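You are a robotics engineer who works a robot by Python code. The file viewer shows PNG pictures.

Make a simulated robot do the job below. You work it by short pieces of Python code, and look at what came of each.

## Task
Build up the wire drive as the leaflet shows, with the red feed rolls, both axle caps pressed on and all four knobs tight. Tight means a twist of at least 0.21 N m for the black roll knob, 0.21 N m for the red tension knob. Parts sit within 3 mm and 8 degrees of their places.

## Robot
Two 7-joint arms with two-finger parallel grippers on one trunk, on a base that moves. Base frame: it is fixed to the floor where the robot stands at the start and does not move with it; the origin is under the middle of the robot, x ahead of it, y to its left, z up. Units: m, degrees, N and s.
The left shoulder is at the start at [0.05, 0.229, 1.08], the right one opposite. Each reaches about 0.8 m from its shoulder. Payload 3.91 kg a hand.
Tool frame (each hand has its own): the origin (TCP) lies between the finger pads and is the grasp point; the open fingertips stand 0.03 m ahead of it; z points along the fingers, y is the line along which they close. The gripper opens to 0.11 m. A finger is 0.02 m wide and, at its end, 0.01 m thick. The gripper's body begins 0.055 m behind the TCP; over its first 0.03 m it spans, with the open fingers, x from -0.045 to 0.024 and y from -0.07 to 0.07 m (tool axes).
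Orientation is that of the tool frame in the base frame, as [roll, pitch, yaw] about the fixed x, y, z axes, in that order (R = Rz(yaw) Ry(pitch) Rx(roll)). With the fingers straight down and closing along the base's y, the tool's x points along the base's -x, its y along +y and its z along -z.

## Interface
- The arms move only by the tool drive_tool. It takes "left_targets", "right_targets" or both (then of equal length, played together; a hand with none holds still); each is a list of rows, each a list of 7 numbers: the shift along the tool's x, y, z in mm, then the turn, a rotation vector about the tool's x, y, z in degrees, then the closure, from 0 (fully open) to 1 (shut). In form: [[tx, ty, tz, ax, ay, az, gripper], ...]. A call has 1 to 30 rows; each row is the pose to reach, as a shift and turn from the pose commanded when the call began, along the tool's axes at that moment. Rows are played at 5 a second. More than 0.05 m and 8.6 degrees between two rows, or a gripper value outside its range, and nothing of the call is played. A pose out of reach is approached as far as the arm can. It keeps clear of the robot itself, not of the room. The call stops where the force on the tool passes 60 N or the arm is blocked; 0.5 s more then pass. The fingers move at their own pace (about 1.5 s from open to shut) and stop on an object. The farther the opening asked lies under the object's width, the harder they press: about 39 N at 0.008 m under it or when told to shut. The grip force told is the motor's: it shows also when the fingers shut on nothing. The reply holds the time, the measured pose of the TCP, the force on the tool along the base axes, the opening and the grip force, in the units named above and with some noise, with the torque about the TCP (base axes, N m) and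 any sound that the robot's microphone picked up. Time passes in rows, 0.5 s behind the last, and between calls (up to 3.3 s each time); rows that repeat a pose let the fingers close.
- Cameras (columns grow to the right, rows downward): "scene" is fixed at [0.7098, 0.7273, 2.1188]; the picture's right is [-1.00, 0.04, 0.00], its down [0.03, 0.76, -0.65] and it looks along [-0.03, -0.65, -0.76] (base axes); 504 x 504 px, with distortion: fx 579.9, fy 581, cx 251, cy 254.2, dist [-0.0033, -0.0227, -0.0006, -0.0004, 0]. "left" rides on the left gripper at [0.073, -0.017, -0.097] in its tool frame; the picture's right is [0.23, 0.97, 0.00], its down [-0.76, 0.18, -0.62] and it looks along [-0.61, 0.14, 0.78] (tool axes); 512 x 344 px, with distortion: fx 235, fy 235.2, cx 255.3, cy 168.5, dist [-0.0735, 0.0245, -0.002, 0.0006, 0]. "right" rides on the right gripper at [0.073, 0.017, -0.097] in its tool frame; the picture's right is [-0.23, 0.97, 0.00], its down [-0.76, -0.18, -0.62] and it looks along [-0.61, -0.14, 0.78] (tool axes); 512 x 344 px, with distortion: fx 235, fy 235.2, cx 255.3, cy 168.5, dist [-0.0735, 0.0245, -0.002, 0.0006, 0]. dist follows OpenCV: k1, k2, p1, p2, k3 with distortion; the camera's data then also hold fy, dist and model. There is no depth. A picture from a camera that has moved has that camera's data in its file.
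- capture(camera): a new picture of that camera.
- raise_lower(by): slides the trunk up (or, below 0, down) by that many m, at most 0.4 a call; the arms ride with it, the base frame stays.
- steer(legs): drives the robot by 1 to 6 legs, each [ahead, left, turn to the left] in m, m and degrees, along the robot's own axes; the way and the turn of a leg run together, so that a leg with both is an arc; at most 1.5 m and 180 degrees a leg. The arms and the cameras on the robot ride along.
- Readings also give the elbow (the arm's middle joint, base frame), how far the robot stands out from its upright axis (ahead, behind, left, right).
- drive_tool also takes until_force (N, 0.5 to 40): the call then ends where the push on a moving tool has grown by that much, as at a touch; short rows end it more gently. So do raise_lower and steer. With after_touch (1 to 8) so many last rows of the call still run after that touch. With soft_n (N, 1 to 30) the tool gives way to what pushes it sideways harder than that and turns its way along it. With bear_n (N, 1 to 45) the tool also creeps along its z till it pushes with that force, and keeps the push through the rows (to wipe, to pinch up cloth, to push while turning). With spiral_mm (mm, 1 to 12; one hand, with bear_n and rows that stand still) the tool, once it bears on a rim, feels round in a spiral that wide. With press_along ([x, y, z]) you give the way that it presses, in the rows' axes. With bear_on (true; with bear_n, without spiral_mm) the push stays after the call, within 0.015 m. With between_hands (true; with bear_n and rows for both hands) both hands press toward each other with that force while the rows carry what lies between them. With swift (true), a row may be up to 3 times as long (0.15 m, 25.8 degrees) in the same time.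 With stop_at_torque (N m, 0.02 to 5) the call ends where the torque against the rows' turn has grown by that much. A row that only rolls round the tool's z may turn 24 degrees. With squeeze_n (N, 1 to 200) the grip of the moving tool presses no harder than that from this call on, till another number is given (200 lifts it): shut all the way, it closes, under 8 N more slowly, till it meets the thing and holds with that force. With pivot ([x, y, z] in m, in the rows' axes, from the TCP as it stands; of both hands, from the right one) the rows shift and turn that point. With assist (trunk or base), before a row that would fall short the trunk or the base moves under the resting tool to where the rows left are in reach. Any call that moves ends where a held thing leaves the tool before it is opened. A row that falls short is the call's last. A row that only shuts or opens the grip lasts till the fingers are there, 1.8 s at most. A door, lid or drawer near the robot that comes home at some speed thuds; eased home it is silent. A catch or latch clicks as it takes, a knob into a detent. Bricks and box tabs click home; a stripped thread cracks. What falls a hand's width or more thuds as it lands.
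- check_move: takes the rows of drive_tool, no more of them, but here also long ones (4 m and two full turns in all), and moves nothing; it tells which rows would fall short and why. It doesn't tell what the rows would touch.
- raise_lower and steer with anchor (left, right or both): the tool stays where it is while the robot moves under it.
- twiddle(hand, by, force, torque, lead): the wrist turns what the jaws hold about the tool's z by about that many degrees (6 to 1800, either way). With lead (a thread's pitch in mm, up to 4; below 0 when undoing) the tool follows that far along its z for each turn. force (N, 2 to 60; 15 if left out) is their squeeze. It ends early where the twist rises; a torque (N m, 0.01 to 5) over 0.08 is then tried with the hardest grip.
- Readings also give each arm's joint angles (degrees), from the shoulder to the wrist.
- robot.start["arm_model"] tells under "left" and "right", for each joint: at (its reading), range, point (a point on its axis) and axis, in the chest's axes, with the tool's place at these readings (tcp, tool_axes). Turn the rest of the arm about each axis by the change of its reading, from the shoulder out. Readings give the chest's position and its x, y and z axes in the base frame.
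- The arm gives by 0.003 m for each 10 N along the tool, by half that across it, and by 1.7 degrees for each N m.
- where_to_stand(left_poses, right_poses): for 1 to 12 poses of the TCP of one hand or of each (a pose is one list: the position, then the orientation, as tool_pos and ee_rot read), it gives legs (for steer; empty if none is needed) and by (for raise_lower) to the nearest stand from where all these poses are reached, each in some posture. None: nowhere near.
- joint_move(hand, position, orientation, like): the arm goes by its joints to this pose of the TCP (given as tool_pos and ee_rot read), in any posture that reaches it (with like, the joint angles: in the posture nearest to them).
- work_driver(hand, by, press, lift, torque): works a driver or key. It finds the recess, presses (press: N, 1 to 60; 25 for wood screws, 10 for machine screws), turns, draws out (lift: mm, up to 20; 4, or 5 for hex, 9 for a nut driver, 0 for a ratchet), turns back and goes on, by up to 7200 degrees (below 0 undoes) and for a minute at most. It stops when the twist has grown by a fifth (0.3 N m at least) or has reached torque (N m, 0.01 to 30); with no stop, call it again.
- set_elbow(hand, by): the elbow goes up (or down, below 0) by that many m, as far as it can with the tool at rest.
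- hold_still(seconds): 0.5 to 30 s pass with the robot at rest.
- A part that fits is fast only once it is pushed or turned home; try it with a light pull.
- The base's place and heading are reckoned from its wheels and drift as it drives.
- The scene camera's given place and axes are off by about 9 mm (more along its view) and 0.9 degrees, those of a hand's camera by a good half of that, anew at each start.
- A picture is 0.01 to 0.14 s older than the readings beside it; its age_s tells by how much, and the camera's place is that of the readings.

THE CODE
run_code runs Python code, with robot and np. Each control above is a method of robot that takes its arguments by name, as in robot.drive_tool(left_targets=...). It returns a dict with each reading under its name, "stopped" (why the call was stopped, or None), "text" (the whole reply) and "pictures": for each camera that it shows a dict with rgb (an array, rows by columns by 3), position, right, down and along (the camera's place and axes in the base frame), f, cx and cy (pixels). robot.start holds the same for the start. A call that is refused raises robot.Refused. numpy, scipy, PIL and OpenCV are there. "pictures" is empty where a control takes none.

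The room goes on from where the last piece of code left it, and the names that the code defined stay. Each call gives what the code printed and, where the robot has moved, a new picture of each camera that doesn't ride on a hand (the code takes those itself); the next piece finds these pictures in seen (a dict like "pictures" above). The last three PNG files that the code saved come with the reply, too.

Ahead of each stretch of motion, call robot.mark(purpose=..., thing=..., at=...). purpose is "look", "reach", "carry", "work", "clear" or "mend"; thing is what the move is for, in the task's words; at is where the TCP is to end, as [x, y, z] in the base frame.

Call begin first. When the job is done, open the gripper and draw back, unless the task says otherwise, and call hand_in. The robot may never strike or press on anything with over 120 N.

Request:
begin()

```text
The code runs in /workdir/runs/start0.
clock: 0.0
left_tool_pos: [0.5176, 0.2261, 1.058]
left_ee_rot: [-179.9, 0.1, -180.0]
left_wrist_force: [0.0, -0.7, -0.7]
left_torque: [0.01, 0.02, 0.01]
left_grip_width: 0.1099
left_finger_force: 0.1
left_joint angles: [97.5, 36.4, -69.9, 78.7, 91.4, -115.2, 43.8]
left_elbow: [0.3092, 0.4013, 1.1199]
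right_tool_pos: [0.3316, -0.117, 1.1458]
right_ee_rot: [179.9, 0.1, -180.0]
right_wrist_force: [-0.5, 0.1, -0.2]
right_torque: [0.01, 0.02, -0.02]
right_grip_width: 0.1098
right_finger_force: 0.0
right_joint angles: [114.1, 32.7, -68.0, 106.5, -57.6, 115.2, -94.6]
right_elbow: [0.2927, -0.3815, 1.1966]
trunk travel left (down, up): [-0.3, 0.203]
robot x, y, heading: [0.0009, 0.001, 0.2]
stands out: [0.566, 0.295, 0.469, 0.448]
chest position: [-0.0002, -0.001, 1.0796]
chest axes: [[1.0, 0.0, 0.0], [0.0, 1.0, 0.0], [0.0, 0.0, 1.0]]
at 0 s; pictures: scene
```

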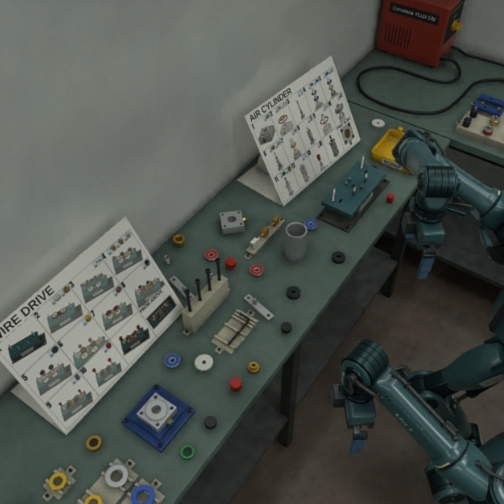

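```python
import numpy as np, cv2, json
from PIL import Image
print(robot.start.keys())
print(robot.start['text'])
print(robot.start['arm_model'])
def save(name, rgb, scale=1, crop=None):
    im = rgb
    if crop is not None:
        x0,y0,x1,y1=crop
        im = im[y0:y1,x0:x1]
    if scale!=1:
        im = cv2.resize(im,None,fx=scale,fy=scale,interpolation=cv2.INTER_CUBIC)
    Image.fromarray(im).save(name)
r=robot.capture(camera='scene')
print(r['text'])
P=r['pictures']['scene']
print({k:v for k,v in P.items() if k!='rgb'})
save('scene.png',P['rgb'],3)
rl=robot.capture(camera='left'); save('left.png',rl['pictures']['left']['rgb'],2)
print({k:v for k,v in rl['pictures']['left'].items() if k!='rgb'})
rr=robot.capture(camera='right'); save('right.png',rr['pictures']['right']['rgb'],2)
```

```text
dict_keys(['stopped', 'text', 'clock', 'left_tool_pos', 'left_ee_rot', 'left_wrist_force', 'left_torque', 'left_grip_width', 'left_finger_force', 'left_joint angles', 'left_elbow', 'right_tool_pos', 'right_ee_rot', 'right_wrist_force', 'right_torque', 'right_grip_width', 'right_finger_force', 'right_joint angles', 'right_elbow', 'trunk travel left (down, up)', 'robot x, y, heading', 'stands out', 'chest position', 'chest axes', 'pictures', 'arm_model'])
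clock: 0.0
left_tool_pos: [0.5176, 0.2261, 1.058]
left_ee_rot: [-179.9, 0.1, -180.0]
left_wrist_force: [0.0, -0.7, -0.7]
left_torque: [0.01, 0.02, 0.01]
left_grip_width: 0.1099
left_finger_force: 0.1
left_joint angles: [97.5, 36.4, -69.9, 78.7, 91.4, -115.2, 43.8]
left_elbow: [0.3092, 0.4013, 1.1199]
right_tool_pos: [0.3316, -0.117, 1.1458]
right_ee_rot: [179.9, 0.1, -180.0]
right_wrist_force: [-0.5, 0.1, -0.2]
right_torque: [0.01, 0.02, -0.02]
right_grip_width: 0.1098
right_finger_force: 0.0
right_joint angles: [114.1, 32.7, -68.0, 106.5, -57.6, 115.2, -94.6]
right_elbow: [0.2927, -0.3815, 1.1966]
trunk travel left (down, up): [-0.3, 0.203]
robot x, y, heading: [0.0009, 0.001, 0.2]
stands out: [0.566, 0.295, 0.469, 0.448]
chest position: [-0.0002, -0.001, 1.0796]
chest axes: [[1.0, 0.0, 0.0], [0.0, 1.0, 0.0], [0.0, 0.0, 1.0]]
{'left': {'at': [97.49, 36.38, -69.94, 78.75, 91.42, -115.17, 43.76], 'range': [[-66.0, 170.0], [-23.0, 147.0], [-147.0, 147.0], [2.0, 144.0], [-164.0, 164.0], [-115.0, 115.0], [-172.0, 172.0]], 'point': [[0.05, 0.1646, 0.0], [0.05, 0.229, 0.0], [0.1242, 0.2842, 0.0098], [0.3076, 0.3978, 0.0408], [0.384, 0.3522, 0.0821], [0.5174, 0.2245, 0.1688], [0.5174, 0.2245, 0.1138]], 'axis': [[0.0, -1.0, 0.0], [-0.1304, 0.0, 0.9915], [-0.7982, -0.5932, -0.105], [0.3242, -0.2761, -0.9048], [-0.6537, 0.626, -0.4253], [-0.6916, -0.7223, 0.0], [0.0, 0.0, 1.0]], 'slides': [False, False, False, False, False, False, False], 'tcp': [0.5174, 0.2245, -0.0212], 'tool_axes': [[-1.0, -0.0001, 0.0], [-0.0001, 1.0, 0.0], [0.0, 0.0, -1.0]]}, 'right': {'at': [114.1, 32.75, -67.95, 106.53, -57.58, 115.16, -94.62], 'range': [[-66.0, 170.0], [-23.0, 147.0], [-147.0, 147.0], [2.0, 144.0], [-164.0, 164.0], [-115.0, 115.0], [-172.0, 172.0]], 'point': [[0.05, -0.1646, 0.0], [0.05, -0.229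, 0.0], [0.1214, -0.2793, 0.0319], [0.2941, -0.3811, 0.1174], [0.3176, -0.3005, 0.1681], [0.3326, -0.1167, 0.2552], [0.3326, -0.1165, 0.2002]], 'axis': [[0.0, -1.0, 0.0], [0.4083, 0.0, -0.9129], [0.7678, -0.5409, 0.3434], [-0.5638, -0.3157, 0.7632], [0.0734, 0.9013, 0.427], [-0.9967, 0.0812, -0.0001], [0.0003, 0.002, -1.0]], 'slides': [False, False, False, False, False, False, False], 'tcp': [0.3326, -0.1163, 0.0652], 'tool_axes': [[-1.0, 0.0007, -0.0003], [0.0007, 1.0, 0.002], [0.0003, 0.002, -1.0]]}}
taken
{'position': array([0.7098, 0.7273, 2.1188]), 'right': array([-0.9992,  0.0411,  0.    ]), 'down': array([ 0.0313,  0.7603, -0.6488]), 'along': array([-0.0267, -0.6482, -0.761 ]), 'f': 579.9, 'cx': 251.0, 'cy': 254.2, 'fy': 581.0, 'dist': array([-0.0033, -0.0227, -0.0006, -0.0004,  0.    ]), 'model': 'radial', 'age_s': 0.044}
{'position': array([0.4438, 0.2062, 1.1553]), 'right': array([-2.273e-01,  9.738e-01, -2.000e-04]), 'down': array([0.7611, 0.1777, 0.6238]), 'along': array([ 0.6075,  0.1416, -0.7816]), 'f': 235.0, 'cx': 255.3, 'cy': 168.5, 'fy': 235.2, 'dist': array([-0.0735,  0.0245, -0.002 ,  0.0006,  0.    ]), 'model': 'radial', 'age_s': 0.037}
at 0 s; pictures: scene.png, left.png, right.png
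```

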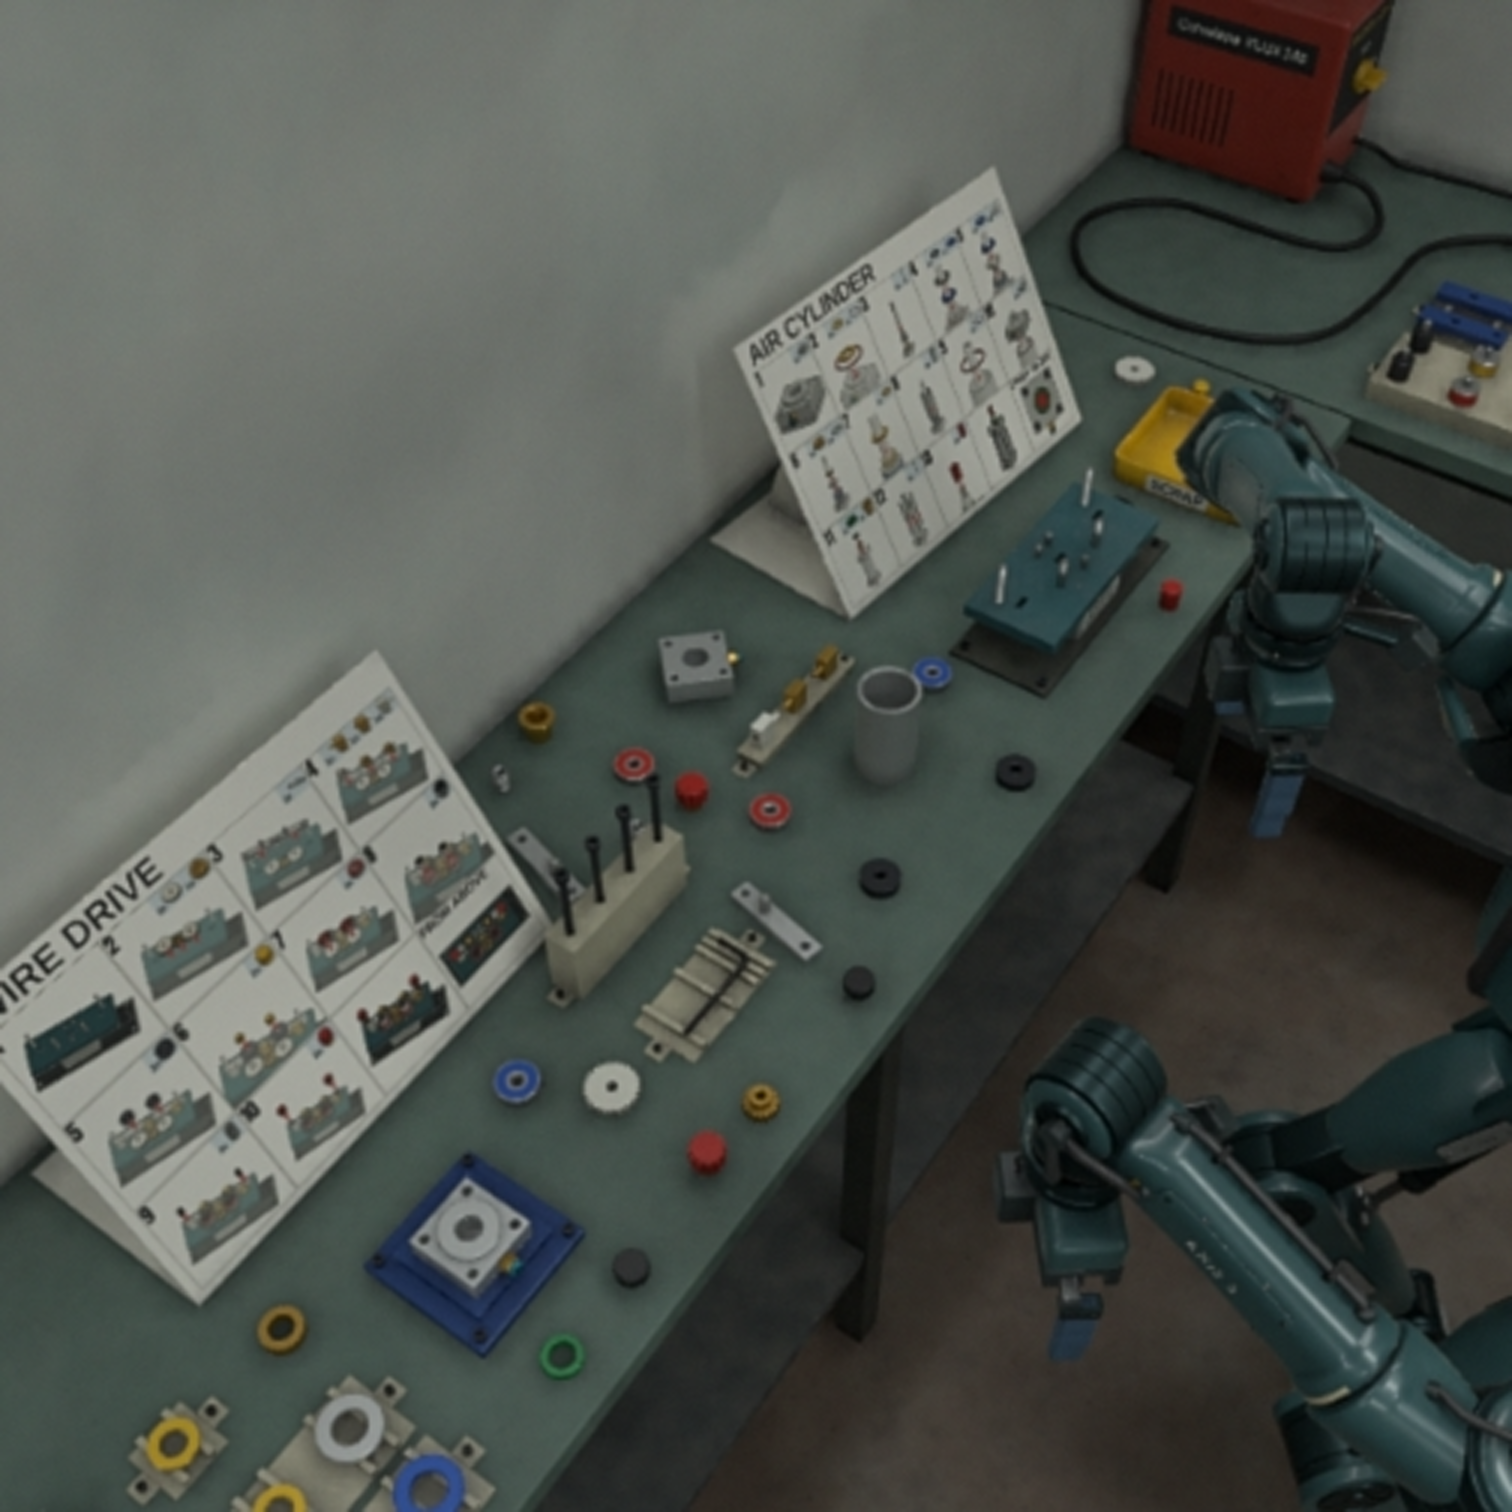

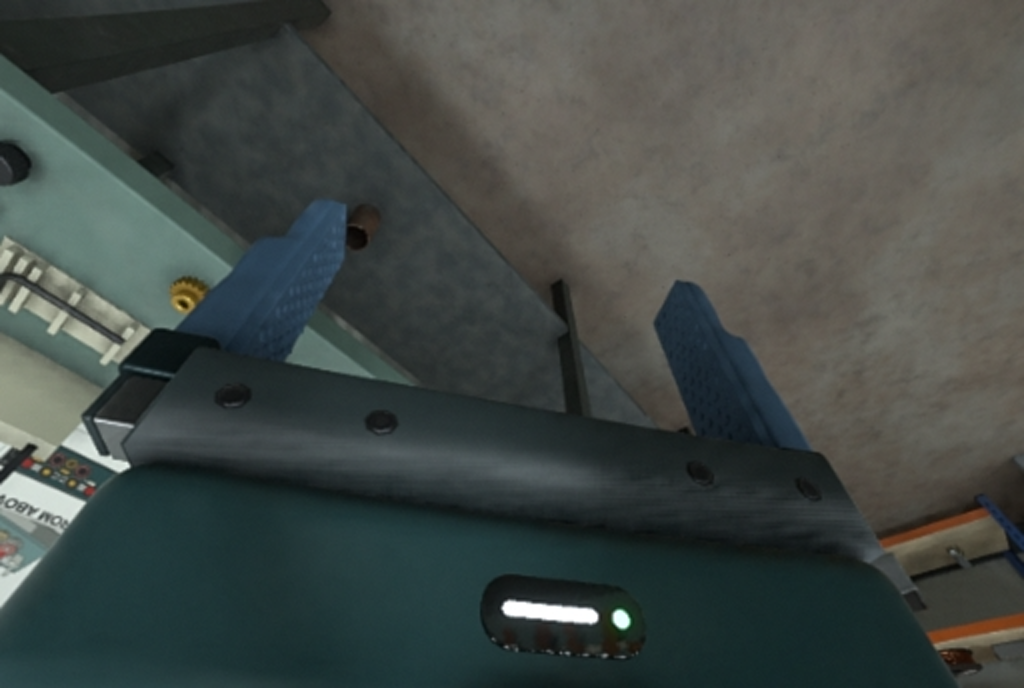

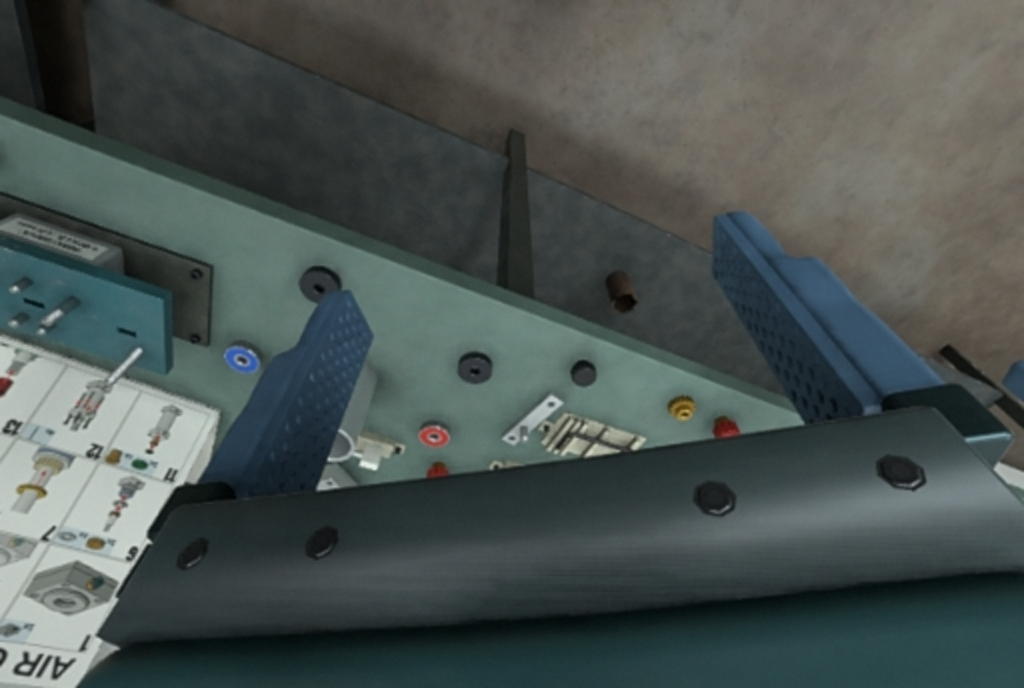

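```python
from scipy.spatial.transform import Rotation as Rot
def K_of(P): return np.array([[P['f'],0,P['cx']],[0,P['fy'],P['cy']],[0,0,1.]])
def R_of(P):
    R=np.array([P['right'],P['down'],P['along']]).T  # cam->world
    u,s,vt=np.linalg.svd(R); return u@vt
def ray(P,uv):
    n=cv2.undistortPointsIter(np.array(uv,float).reshape(-1,1,2),K_of(P),np.array(P['dist']),None,None,(cv2.TERM_CRITERIA_COUNT|cv2.TERM_CRITERIA_EPS,100,1e-9)).reshape(-1,2)
    d=np.c_[n,np.ones(len(n))]@R_of(P).T
    d/=np.linalg.norm(d,axis=1)[:,None]
    return d[0] if np.ndim(uv)==1 else d
def onz(P,uv,z):
    d=ray(P,uv); o=np.array(P['position'])
    if d.ndim==1: return o+d*(z-o[2])/d[2]
    return o+d*((z-o[2])/d[:,2])[:,None]
def proj(P,X):
    X1=np.atleast_2d(np.array(X,float))
    Xc=(X1-np.array(P['position']))@R_of(P)
    uv,_=cv2.projectPoints(Xc,np.zeros(3),np.zeros(3),K_of(P),np.array(P['dist']))
    uv=uv.reshape(-1,2)
    return uv[0] if np.ndim(X)==1 else uv
def tri(obs):
    A=np.zeros((3,3));b=np.zeros(3)
    for P,uv in obs:
        d=ray(P,uv);M=np.eye(3)-np.outer(d,d);A+=M;b+=M@np.array(P['position'])
    X=np.linalg.solve(A,b)
    return X,[np.round(proj(P,X)-np.array(uv),1) for P,uv in obs]
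def cap(cam,n=6):
    ims=[];P=None;pos=[]
    for i in range(n):
        P=robot.capture(camera=cam)['pictures'][cam]; ims.append(P['rgb'].astype(float)); pos.append([P['position'],P['right'],P['down'],P['along']])
    P=dict(P); P['rgbf']=np.mean(ims,0); P['rgb']=np.clip(P['rgbf']+.5,0,255).astype(np.uint8)
    m=np.mean(np.array(pos),0)
    P['position'],P['right'],P['down'],P['along']=m
    return P
S0=cap('scene',12); R0=cap('right',8); L0=cap('left',8)
for s,r_ in [((1015,772),(320,284)),((880,877),(475,367)),((858,981),(583,373)),((931,671),(241,358)),((770,809),(434,434)),((761,1097),(682,409))]:
    print(tri([(S0,(np.array(s)+.5)/3-.5),(R0,(np.array(r_)+.5)/2-.5)]))
save('a.png',S0['rgb'],6,(0,210,190,440))
save('b.png',S0['rgb'],6,(150,190,350,400))
save('c.png',S0['rgb'],7,(290,90,470,270))
```

```text
(array([ 0.42778198, -0.3042209 ,  0.89458936]), [array([-0.7, -2.4]), array([ 3. , -2.7])])
(array([ 0.56255755, -0.20258336,  0.8791985 ]), [array([-1.3, -3.1]), array([ 2.9, -3.2])])
(array([ 0.59304178, -0.09431061,  0.88068969]), [array([-2.2, -3.7]), array([ 3.3, -4.1])])
(array([ 0.49044246, -0.42906327,  0.89482239]), [array([-0. , -0.8]), array([ 1.1, -0.7])])
(array([ 0.65502594, -0.28076713,  0.88018599]), [array([-0.5, -2.3]), array([ 2. , -1.9])])
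(array([0.68100412, 0.00903578, 0.87395645]), [array([-2.7, -4.1]), array([ 3.3, -4. ])])
at 0 s; pictures: a.png, b.png, c.png
```

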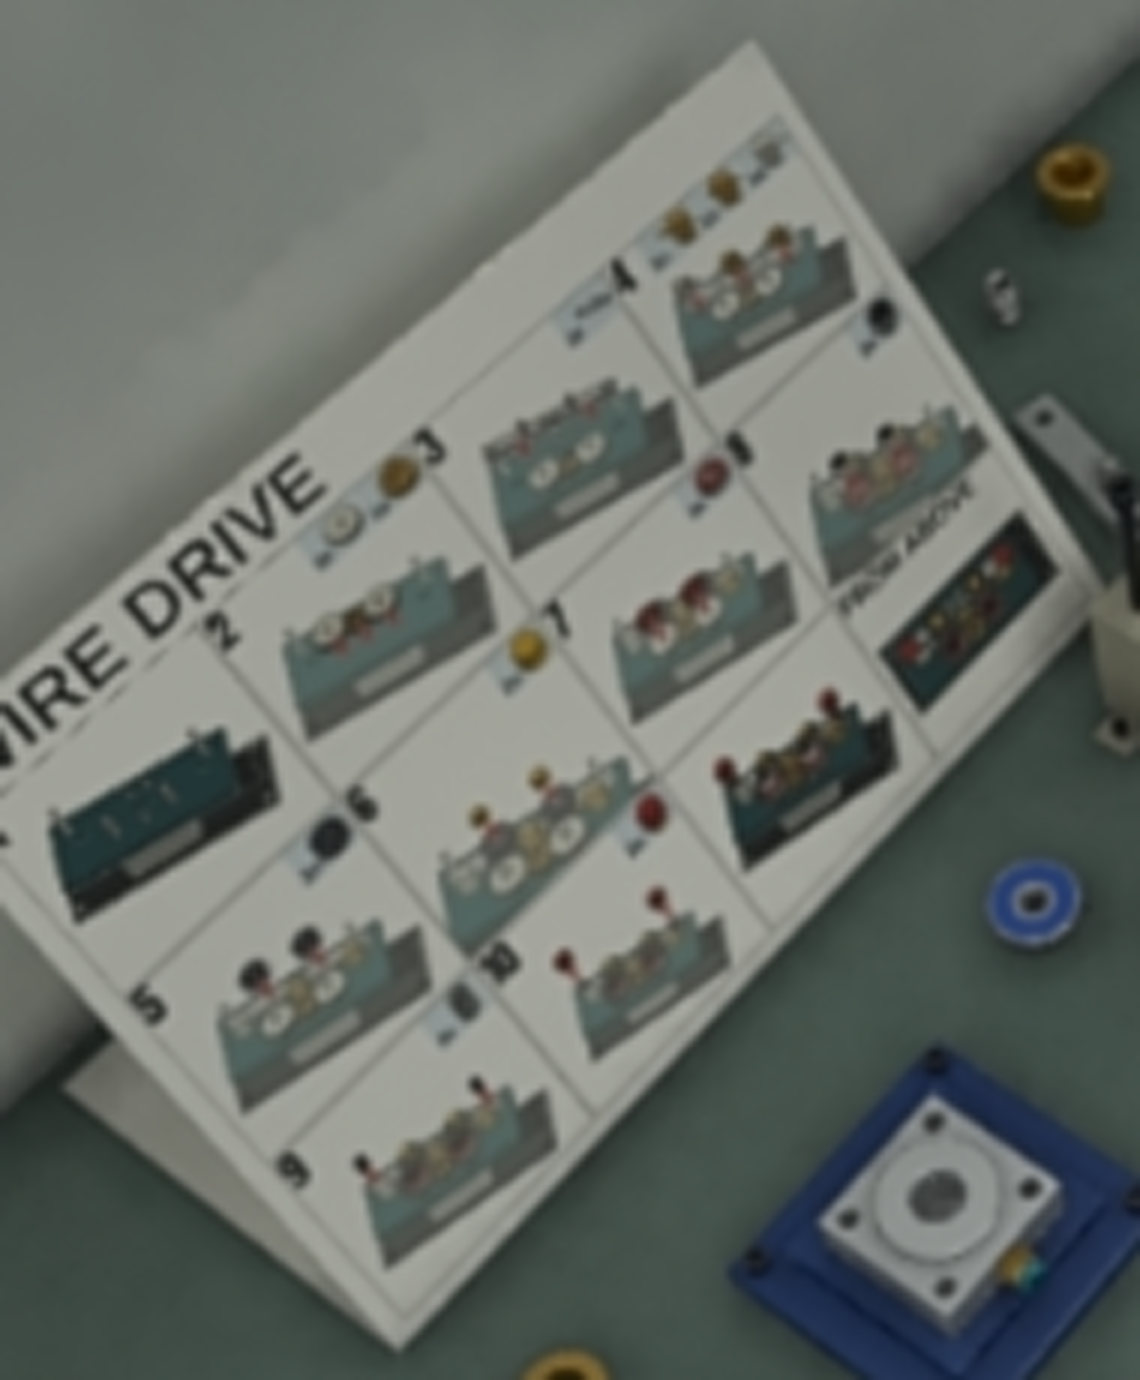

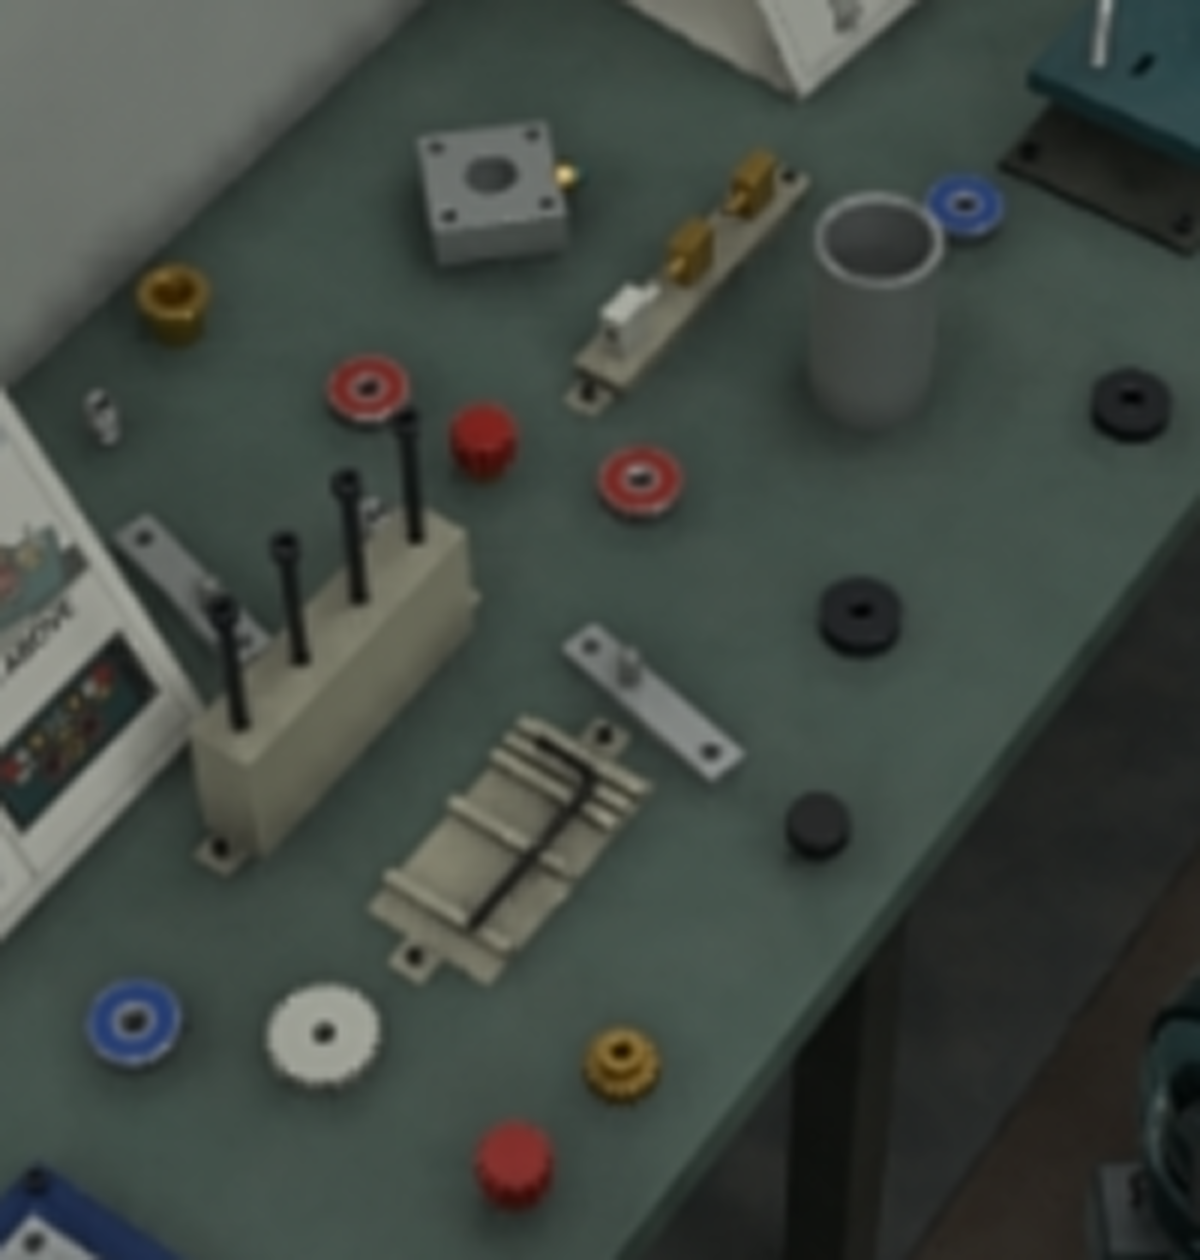

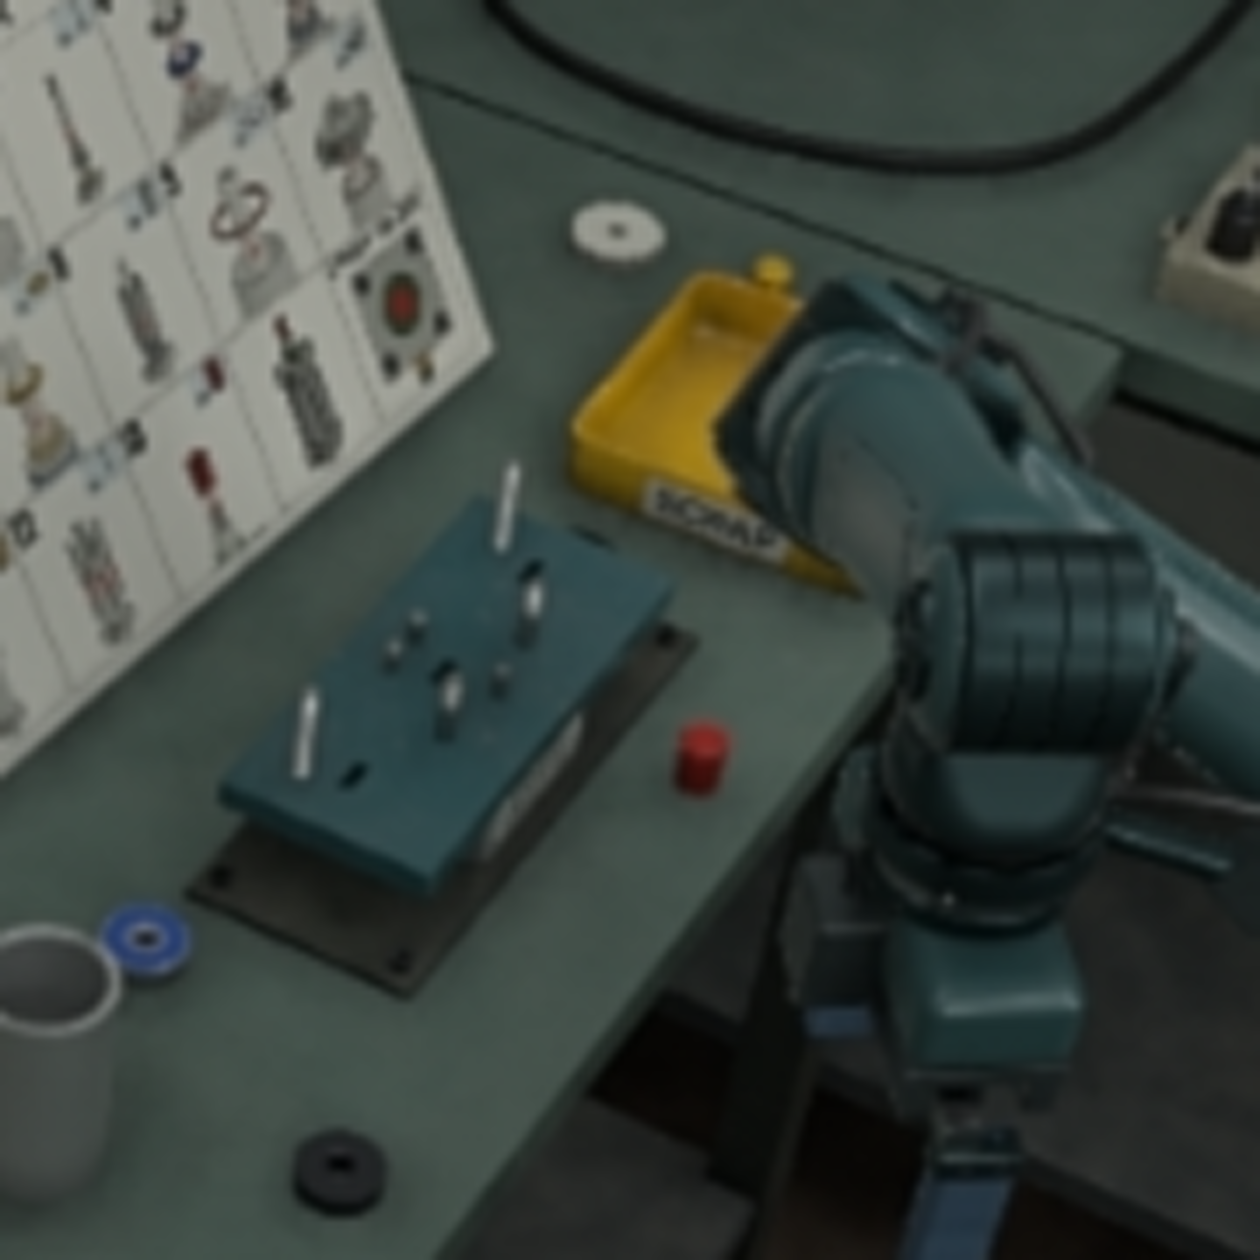

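```python
import time
def ortho(P,z,org,ex,ey,w,h,res,src=None):
    # image x along ex, image y along ey
    xs=np.arange(int(w/res))*res; ys=np.arange(int(h/res))*res
    X,Y=np.meshgrid(xs,ys)
    W=np.array([org[0],org[1],z])+X[...,None]*np.array([ex[0],ex[1],0])+Y[...,None]*np.array([ey[0],ey[1],0])
    return warp(P,W,src)
def warp(P,W,src=None):
    Xc=(W-np.array(P['position']))@R_of(P)
    zz=np.maximum(Xc[...,2],1e-6)
    x=Xc[...,0]/zz;y=Xc[...,1]/zz
    k1,k2,p1,p2,k3=P['dist']; r2=x*x+y*y
    rad=1+k1*r2+k2*r2*r2
    xd=x*rad+2*p1*x*y+p2*(r2+2*x*x); yd=y*rad+p1*(r2+2*y*y)+2*p2*x*y
    u=P['f']*xd+P['cx']; v=P['fy']*yd+P['cy']
    bad=(Xc[...,2]<=0)|(r2>3.0)
    u[bad]=-10; v[bad]=-10
    return cv2.remap(P['rgb'] if src is None else src,u.astype(np.float32),v.astype(np.float32),cv2.INTER_CUBIC)
def s3(p): return (np.array(p,float)+.5)/3-.5
e1=onz(S0,s3((520,1510)),0.87); e2=onz(S0,s3((1255,545)),0.87)
print(e1,e2,np.degrees(np.arctan2(*(e1-e2)[1::-1])))
im=ortho(S0,0.87,(1.5,0.7),(0,-1),(-1,0),2.4,2.0,0.0016)
im=im.copy()
for x in np.arange(-0.4,1.6,0.2):
    yy=int((1.5-x)/0.0016); cv2.line(im,(0,yy),(2000,yy),(255,255,0),1); cv2.putText(im,'x%.1f'%x,(2,yy-2),0,0.5,(255,255,0))
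for y in np.arange(-1.6,0.8,0.2):
    xx=int((0.7-y)/0.0016); cv2.line(im,(xx,0),(xx,2000),(255,255,0),1); cv2.putText(im,'y%.1f'%y,(xx,14),0,0.5,(255,255,0))
save('a.png',im)
```

```text
[0.85556525 0.33392391 0.87      ] [ 0.12441761 -0.61734079  0.87      ] 52.45390847195529
at 0 s; pictures: a.png
```

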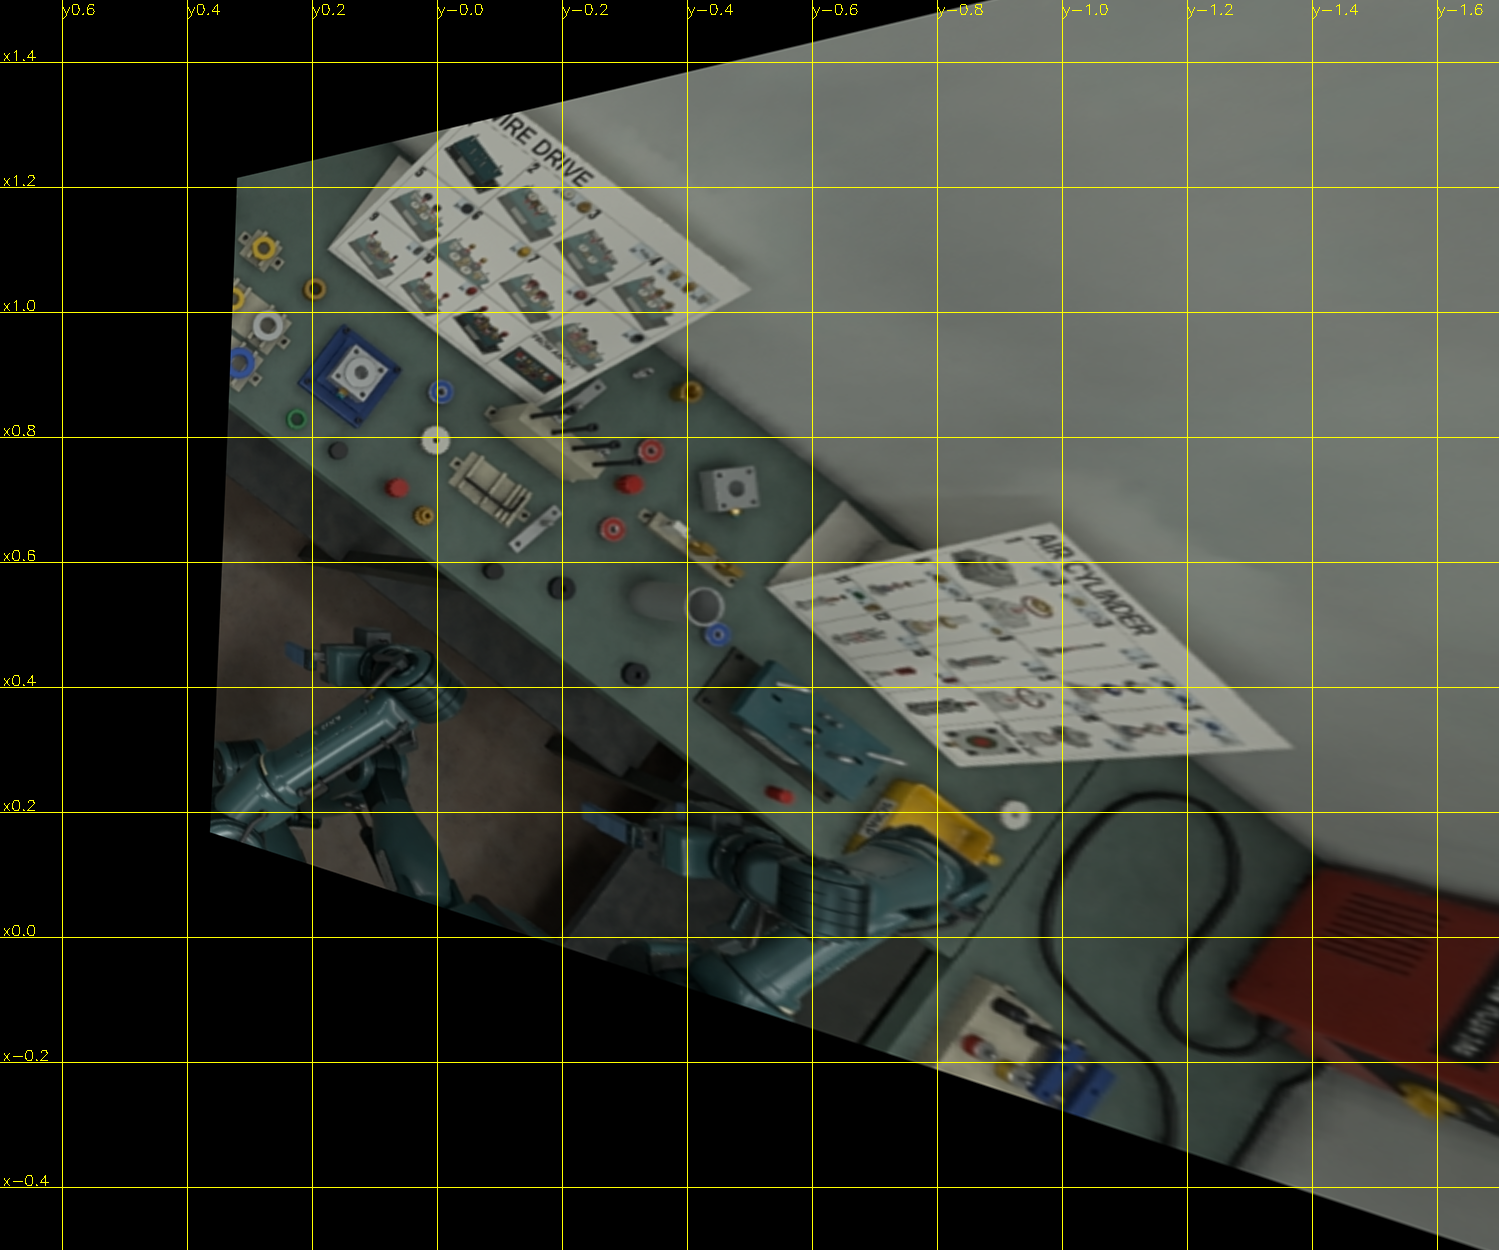

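```python
print(r.keys())
th=np.radians(-37.5)
U=np.array([np.cos(th),np.sin(th),0]); V=np.array([-np.sin(th),np.cos(th),0]); Z=np.array([0,0,1.])
B=np.array([U,V,Z]).T
def tob(X): return np.array(X)@B
def frb(x): return np.array(x)@B.T
parts={'gearA':((612,1085),.878),'gearB':((1134,368),.878),'pinion':((761,1097),.885),'armA':((775,920),.876),'armB':((548,865),.876),
'gW':((765,728),.9),'gB1':((795,695),.9),'gB2':((826,661),.9),'prollA':((880,875),.882),'prollB':((1015,770),.882),'capA':((1201,386),.885),
'redA':((770,809),.88),'redB':((634,763),.88),'bkA':((858,980),.89),'bkB':((631,1265),.89),'sprA':((500,778),.88),'sprB':((634,824),.88),
'rkA':((691,785),.895),'rkB':((707,1148),.895),'redcyl':((1171,590),.895),'plate':((1062,565),.93),'tube':((884,760),.87),'leafBL':((198,1302),.87),'leafBR':((552,925),.87),
'airBL':((850,618),.87),'airBR':((1082,420),.87),'benchcorner':((1350,420),.87),'wall':((600,635),.87),'block':((620,915),.9)}
for k,(p,z) in parts.items(): print(k,np.round(tob(onz(S0,s3(p),z)),3))
# leaflet plane: TR corner s.t. right edge is perpendicular to the bottom edge
BL=onz(S0,s3((198,1302)),.872);BR=onz(S0,s3((552,925)),.872)
d=ray(S0,s3((378,650)));o=S0['position'];e=(BR-BL)/np.linalg.norm(BR-BL)
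t=(BR-o)@e/(d@e);TR=o+t*d
print(tob(BL),tob(BR),tob(TR),np.linalg.norm(BR-BL),np.linalg.norm(TR-BR))
# lower shelf / legs
print('leg foot',tob(onz(S0,s3((862,1340)),0)),tob(onz(S0,s3((1165,890)),0)))
print(np.round([robot.capture(camera='left')['pictures']['left']['position'] for i in range(5)],5))
```

```text
dict_keys(['stopped', 'text', 'taken', 'pictures'])
gearA [0.627 0.49  0.878]
gearB [ 0.715 -0.603  0.878]
pinion [0.519 0.432 0.885]
armA [0.612 0.278 0.876]
armB [0.812 0.346 0.876]
gW [0.735 0.118 0.9  ]
gB1 [0.736 0.067 0.9  ]
gB2 [0.737 0.013 0.9  ]
prollA [0.561 0.188 0.882]
prollB [0.524 0.013 0.882]
capA [ 0.634 -0.609  0.885]
redA [0.685 0.182 0.88 ]
redB [0.821 0.21  0.88 ]
bkA [0.515 0.297 0.89 ]
bkB [0.516 0.606 0.89 ]
sprA [0.911 0.296 0.88 ]
sprB [0.776 0.267 0.88 ]
rkA [0.753 0.21  0.895]
rkB [0.525 0.498 0.895]
redcyl [ 0.509 -0.275  0.895]
plate [ 0.602 -0.208  0.93 ]
tube [0.635 0.064 0.87 ]
leafBL [0.769 0.81  0.87 ]
leafBR [0.771 0.392 0.87 ]
airBL [ 0.765 -0.076  0.87 ]
airBR [ 0.723 -0.494  0.87 ]
benchcorner [ 0.474 -0.669  0.87 ]
wall [0.958 0.089 0.87 ]
block [0.714 0.365 0.9  ]
[0.76798018 0.80987703 0.872     ] [0.77002758 0.39252106 0.872     ] [0.9182767  0.39324832 1.12783383] 0.4173609904177415 0.2956844301559764
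leg foot [0.50587476 0.22684081 0.        ] [ 0.50931458 -0.62029475  0.        ]
[[0.4438 0.2062 1.1553]
 [0.4438 0.2062 1.1553]
 [0.4438 0.2062 1.1553]
 [0.4438 0.2062 1.1553]
 [0.4438 0.2062 1.1553]]
at 0 s; pictures: none, as the robot has not moved
```

```python
im=np.clip((S0['rgbf']/255)**0.6*255,0,255).astype(np.uint8)
sc=5;x0,y0=240,230
im=cv2.resize(im[y0:504,x0:504],None,fx=sc,fy=sc,interpolation=cv2.INTER_CUBIC)
im0=im.copy()
for z,c in [(0,(255,255,0)),(0.3,(0,255,255))]:
    for rr_ in (0.1,0.2,0.3):
        a=np.linspace(0,2*np.pi,100)
        p=(proj(S0,np.c_[rr_*np.cos(a),rr_*np.sin(a),z+0*a])-[x0,y0]+.5)*sc
        cv2.polylines(im,[p.astype(np.int32)],True,c,1)
p=(proj(S0,np.array([[0,0,0],[0,0,1.08]]))-[x0,y0]+.5)*sc
cv2.polylines(im,[p.astype(np.int32)],False,(255,0,0),1)
save('a.png',im0); save('b.png',im)
```

```text
at 0 s; pictures: a.png, b.png
```

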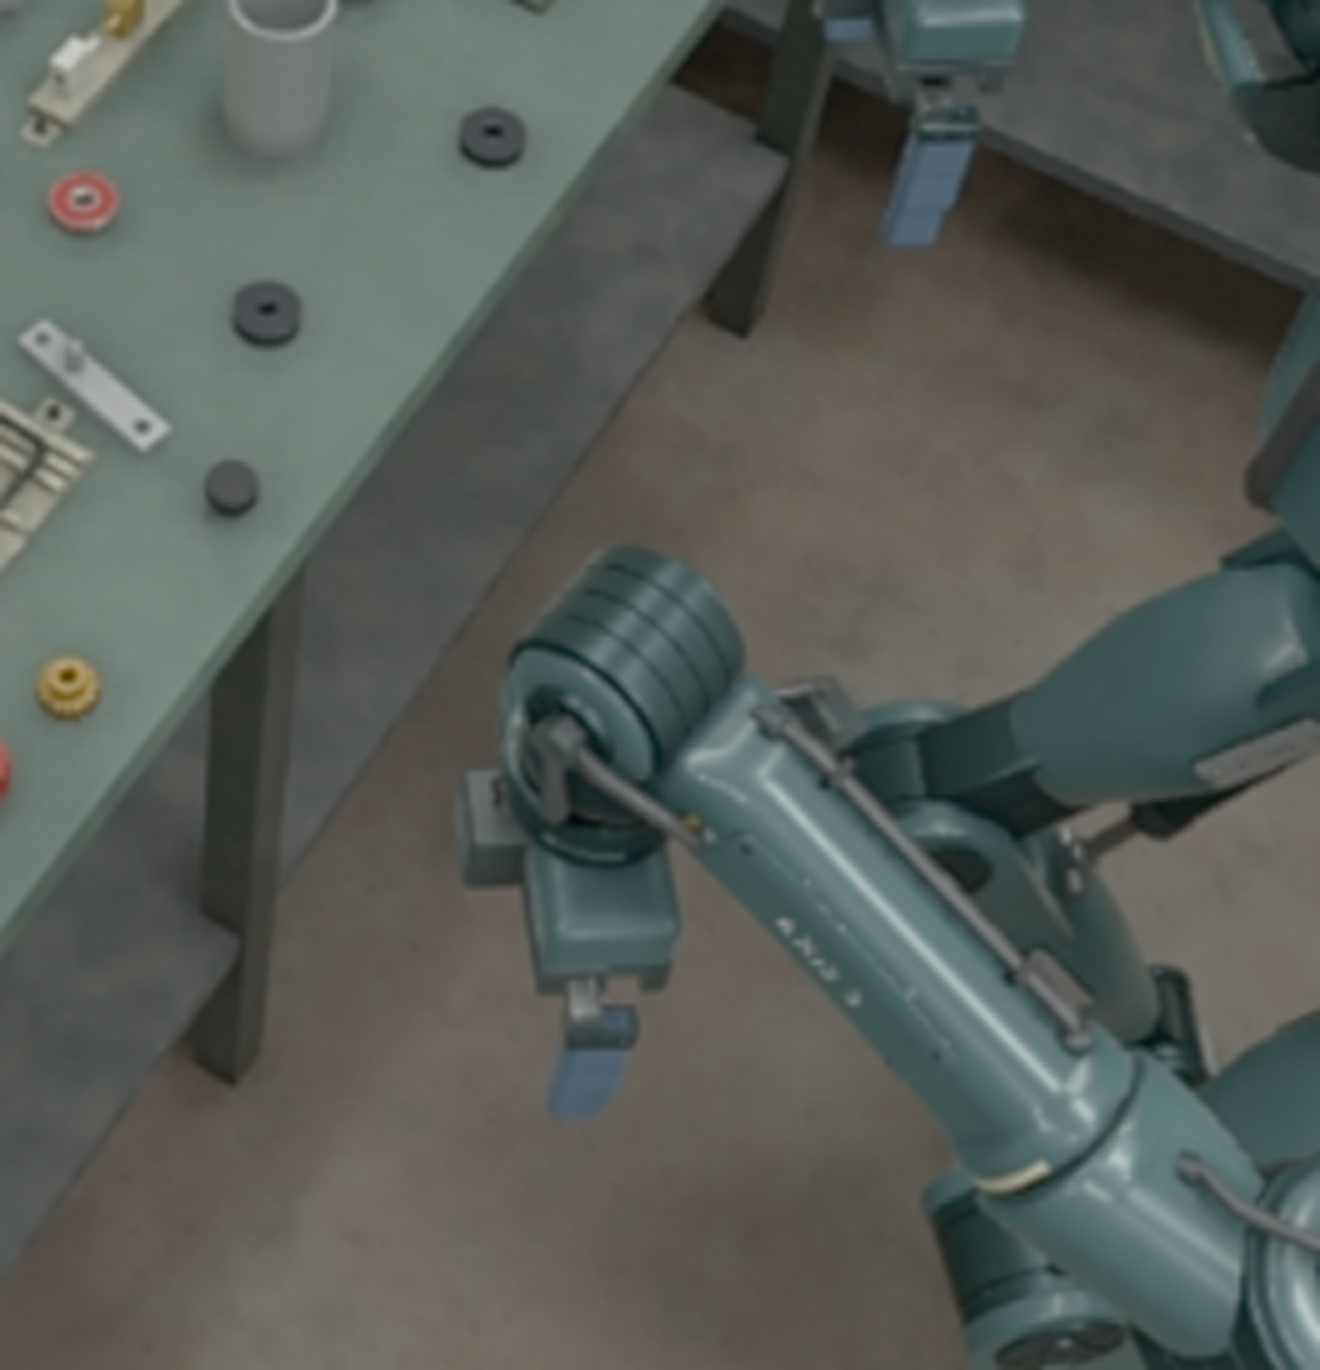

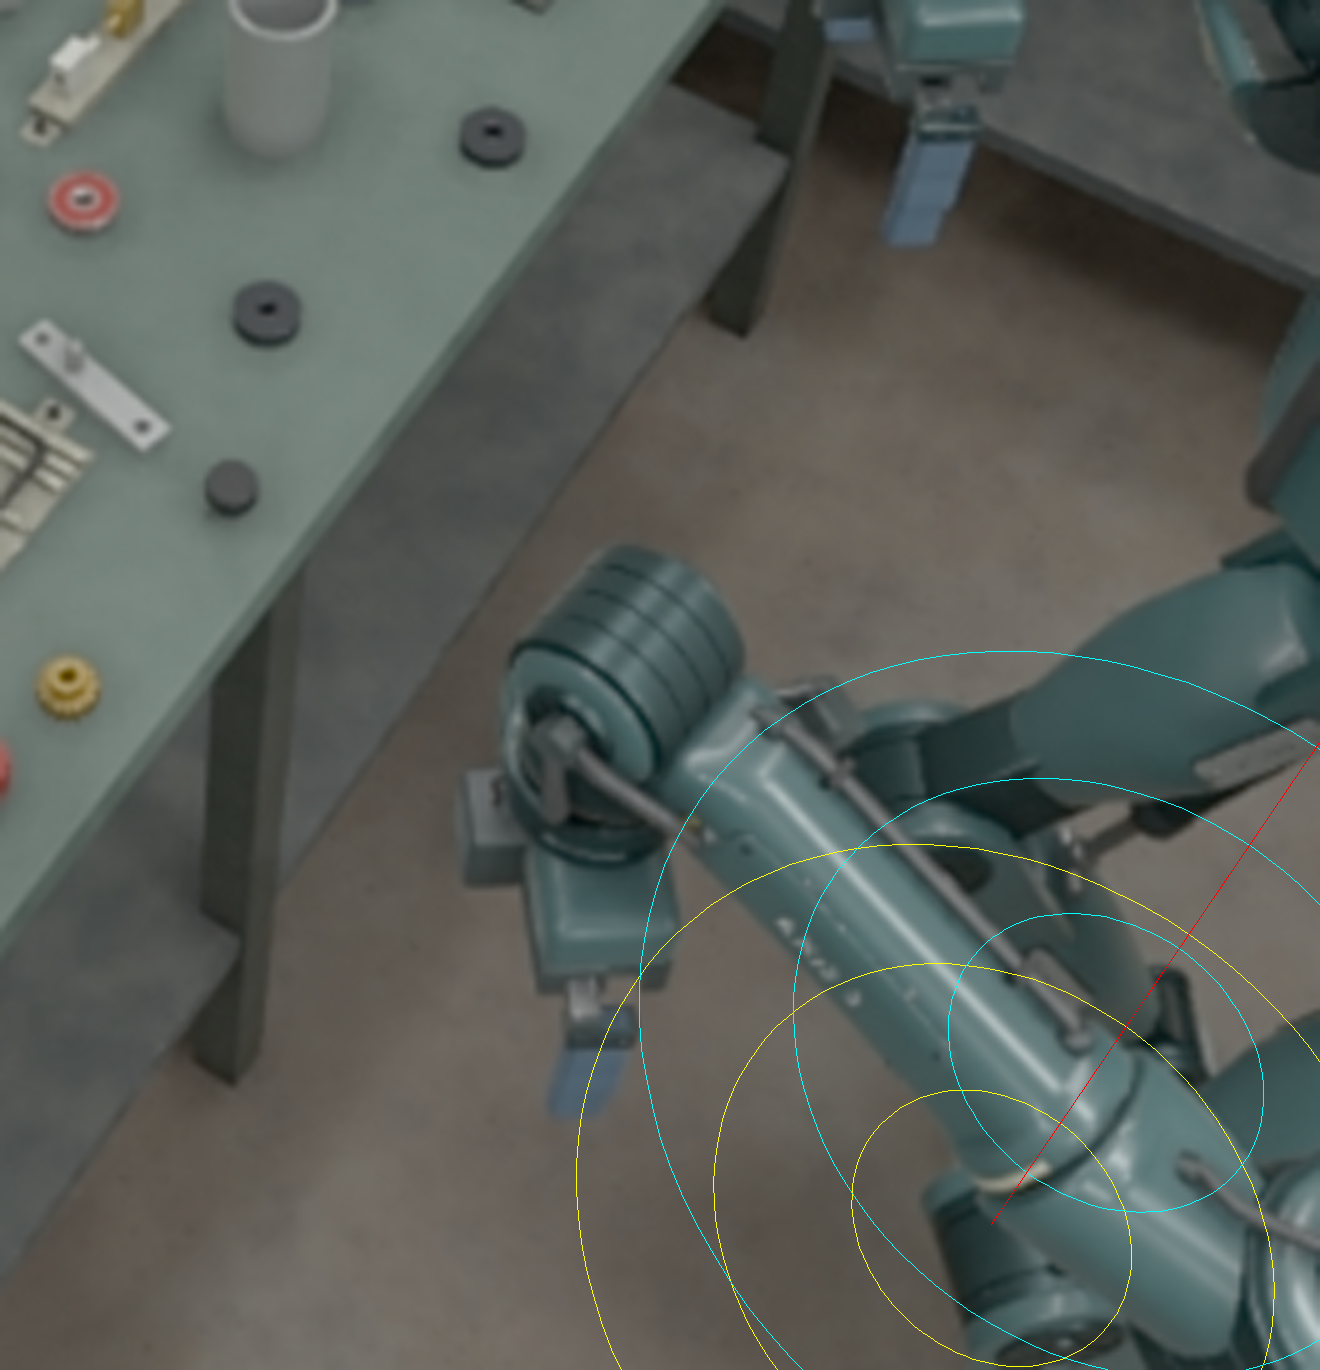

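```python
def s5(p): return np.array(p,float)/5-.5+[240,230]
def onplane(P,uv,p0,n):
    d=ray(P,uv);o=np.array(P['position']); return o+d*((np.array(p0)-o)@n)/(d@n)
for y in (-0.04,-0.07,-0.1,-0.13): print('rknee',onplane(S0,s5((950,865)),[0,y,0],np.array([0,1.,0])).round(3),'front',onplane(S0,s5((850,770)),[0,y-0.05,0],np.array([0,1.,0])).round(3))
for y in (0.13,0.16,0.19,0.22): print('lknee',onplane(S0,s5((1070,1350)),[0,y,0],np.array([0,1.,0])).round(3))
print('foot?',onz(S0,s5((800,690)),0.05),onz(S0,s5((1170,980)),0.1))
for u in (0.49,0.5,0.52): print('shelf',tob(onplane(S0,s5((240,940)),U*u,U)).round(3),tob(onplane(S0,s5((785,160)),U*u,U)).round(3))
print('2nd shelf',tob(onz(S0,s5((1000,140)),0.2)),tob(onz(S0,s5((1300,270)),0.2)))
for y in (-0.05,-0.1,-0.15): print('pelvis',onplane(S0,s5((1250,480)),[0,y,0],np.array([0,1.,0])).round(3))
AM=robot.start['arm_model']
def fk(h,q,full=False):
    m=AM[h]; R=np.eye(3); t=np.zeros(3); pts=[]
    for i in range(7):
        p=R@np.array(m['point'][i])+t; a=R@np.array(m['axis'][i]); a/=np.linalg.norm(a); pts.append(p)
        Ri=Rot.from_rotvec(a*np.radians(q[i]-m['at'][i])).as_matrix()
        R=Ri@R; t=Ri@(t-p)+p
    tcp=R@np.array(m['tcp'])+t; Rt=R@np.array(m['tool_axes']).T
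    return (tcp,Rt,pts) if full else (tcp,Rt)
for h in ('left','right'):
    best=0
    for q4 in (2,10,20,30):
        q=list(AM[h]['at']); q[3]=q4
        _,_,pts=fk(h,q,True); print(h,q4,np.linalg.norm(pts[5]-pts[1]).round(3))
```

```text
rknee [ 0.141 -0.04   0.506] front [ 0.197 -0.09   0.536]
rknee [ 0.119 -0.07   0.443] front [ 0.178 -0.12   0.477]
rknee [ 0.097 -0.1    0.38 ] front [ 0.16  -0.15   0.419]
rknee [ 0.075 -0.13   0.317] front [ 0.141 -0.18   0.361]
lknee [0.012 0.13  0.132]
lknee [0.047 0.16  0.231]
lknee [0.082 0.19  0.331]
lknee [0.117 0.22  0.431]
foot? [ 0.06482756 -0.41287326  0.05      ] [-0.14173596 -0.13608927  0.1       ]
shelf [0.49  0.28  0.363] [ 0.49  -0.507  0.371]
shelf [0.5   0.261 0.316] [ 0.5   -0.548  0.323]
shelf [0.52  0.221 0.221] [ 0.52  -0.63   0.229]
2nd shelf [ 0.38348828 -0.78306747  0.2       ] [ 0.12076153 -0.79450551  0.2       ]
pelvis [ 0.082 -0.05   0.903]
pelvis [ 0.041 -0.1    0.825]
pelvis [ 0.001 -0.15   0.747]
left 2 0.611
left 10 0.611
left 20 0.608
left 30 0.6
right 2 0.611
right 10 0.611
right 20 0.608
right 30 0.6
at 0 s; pictures: none, as the robot has not moved
```

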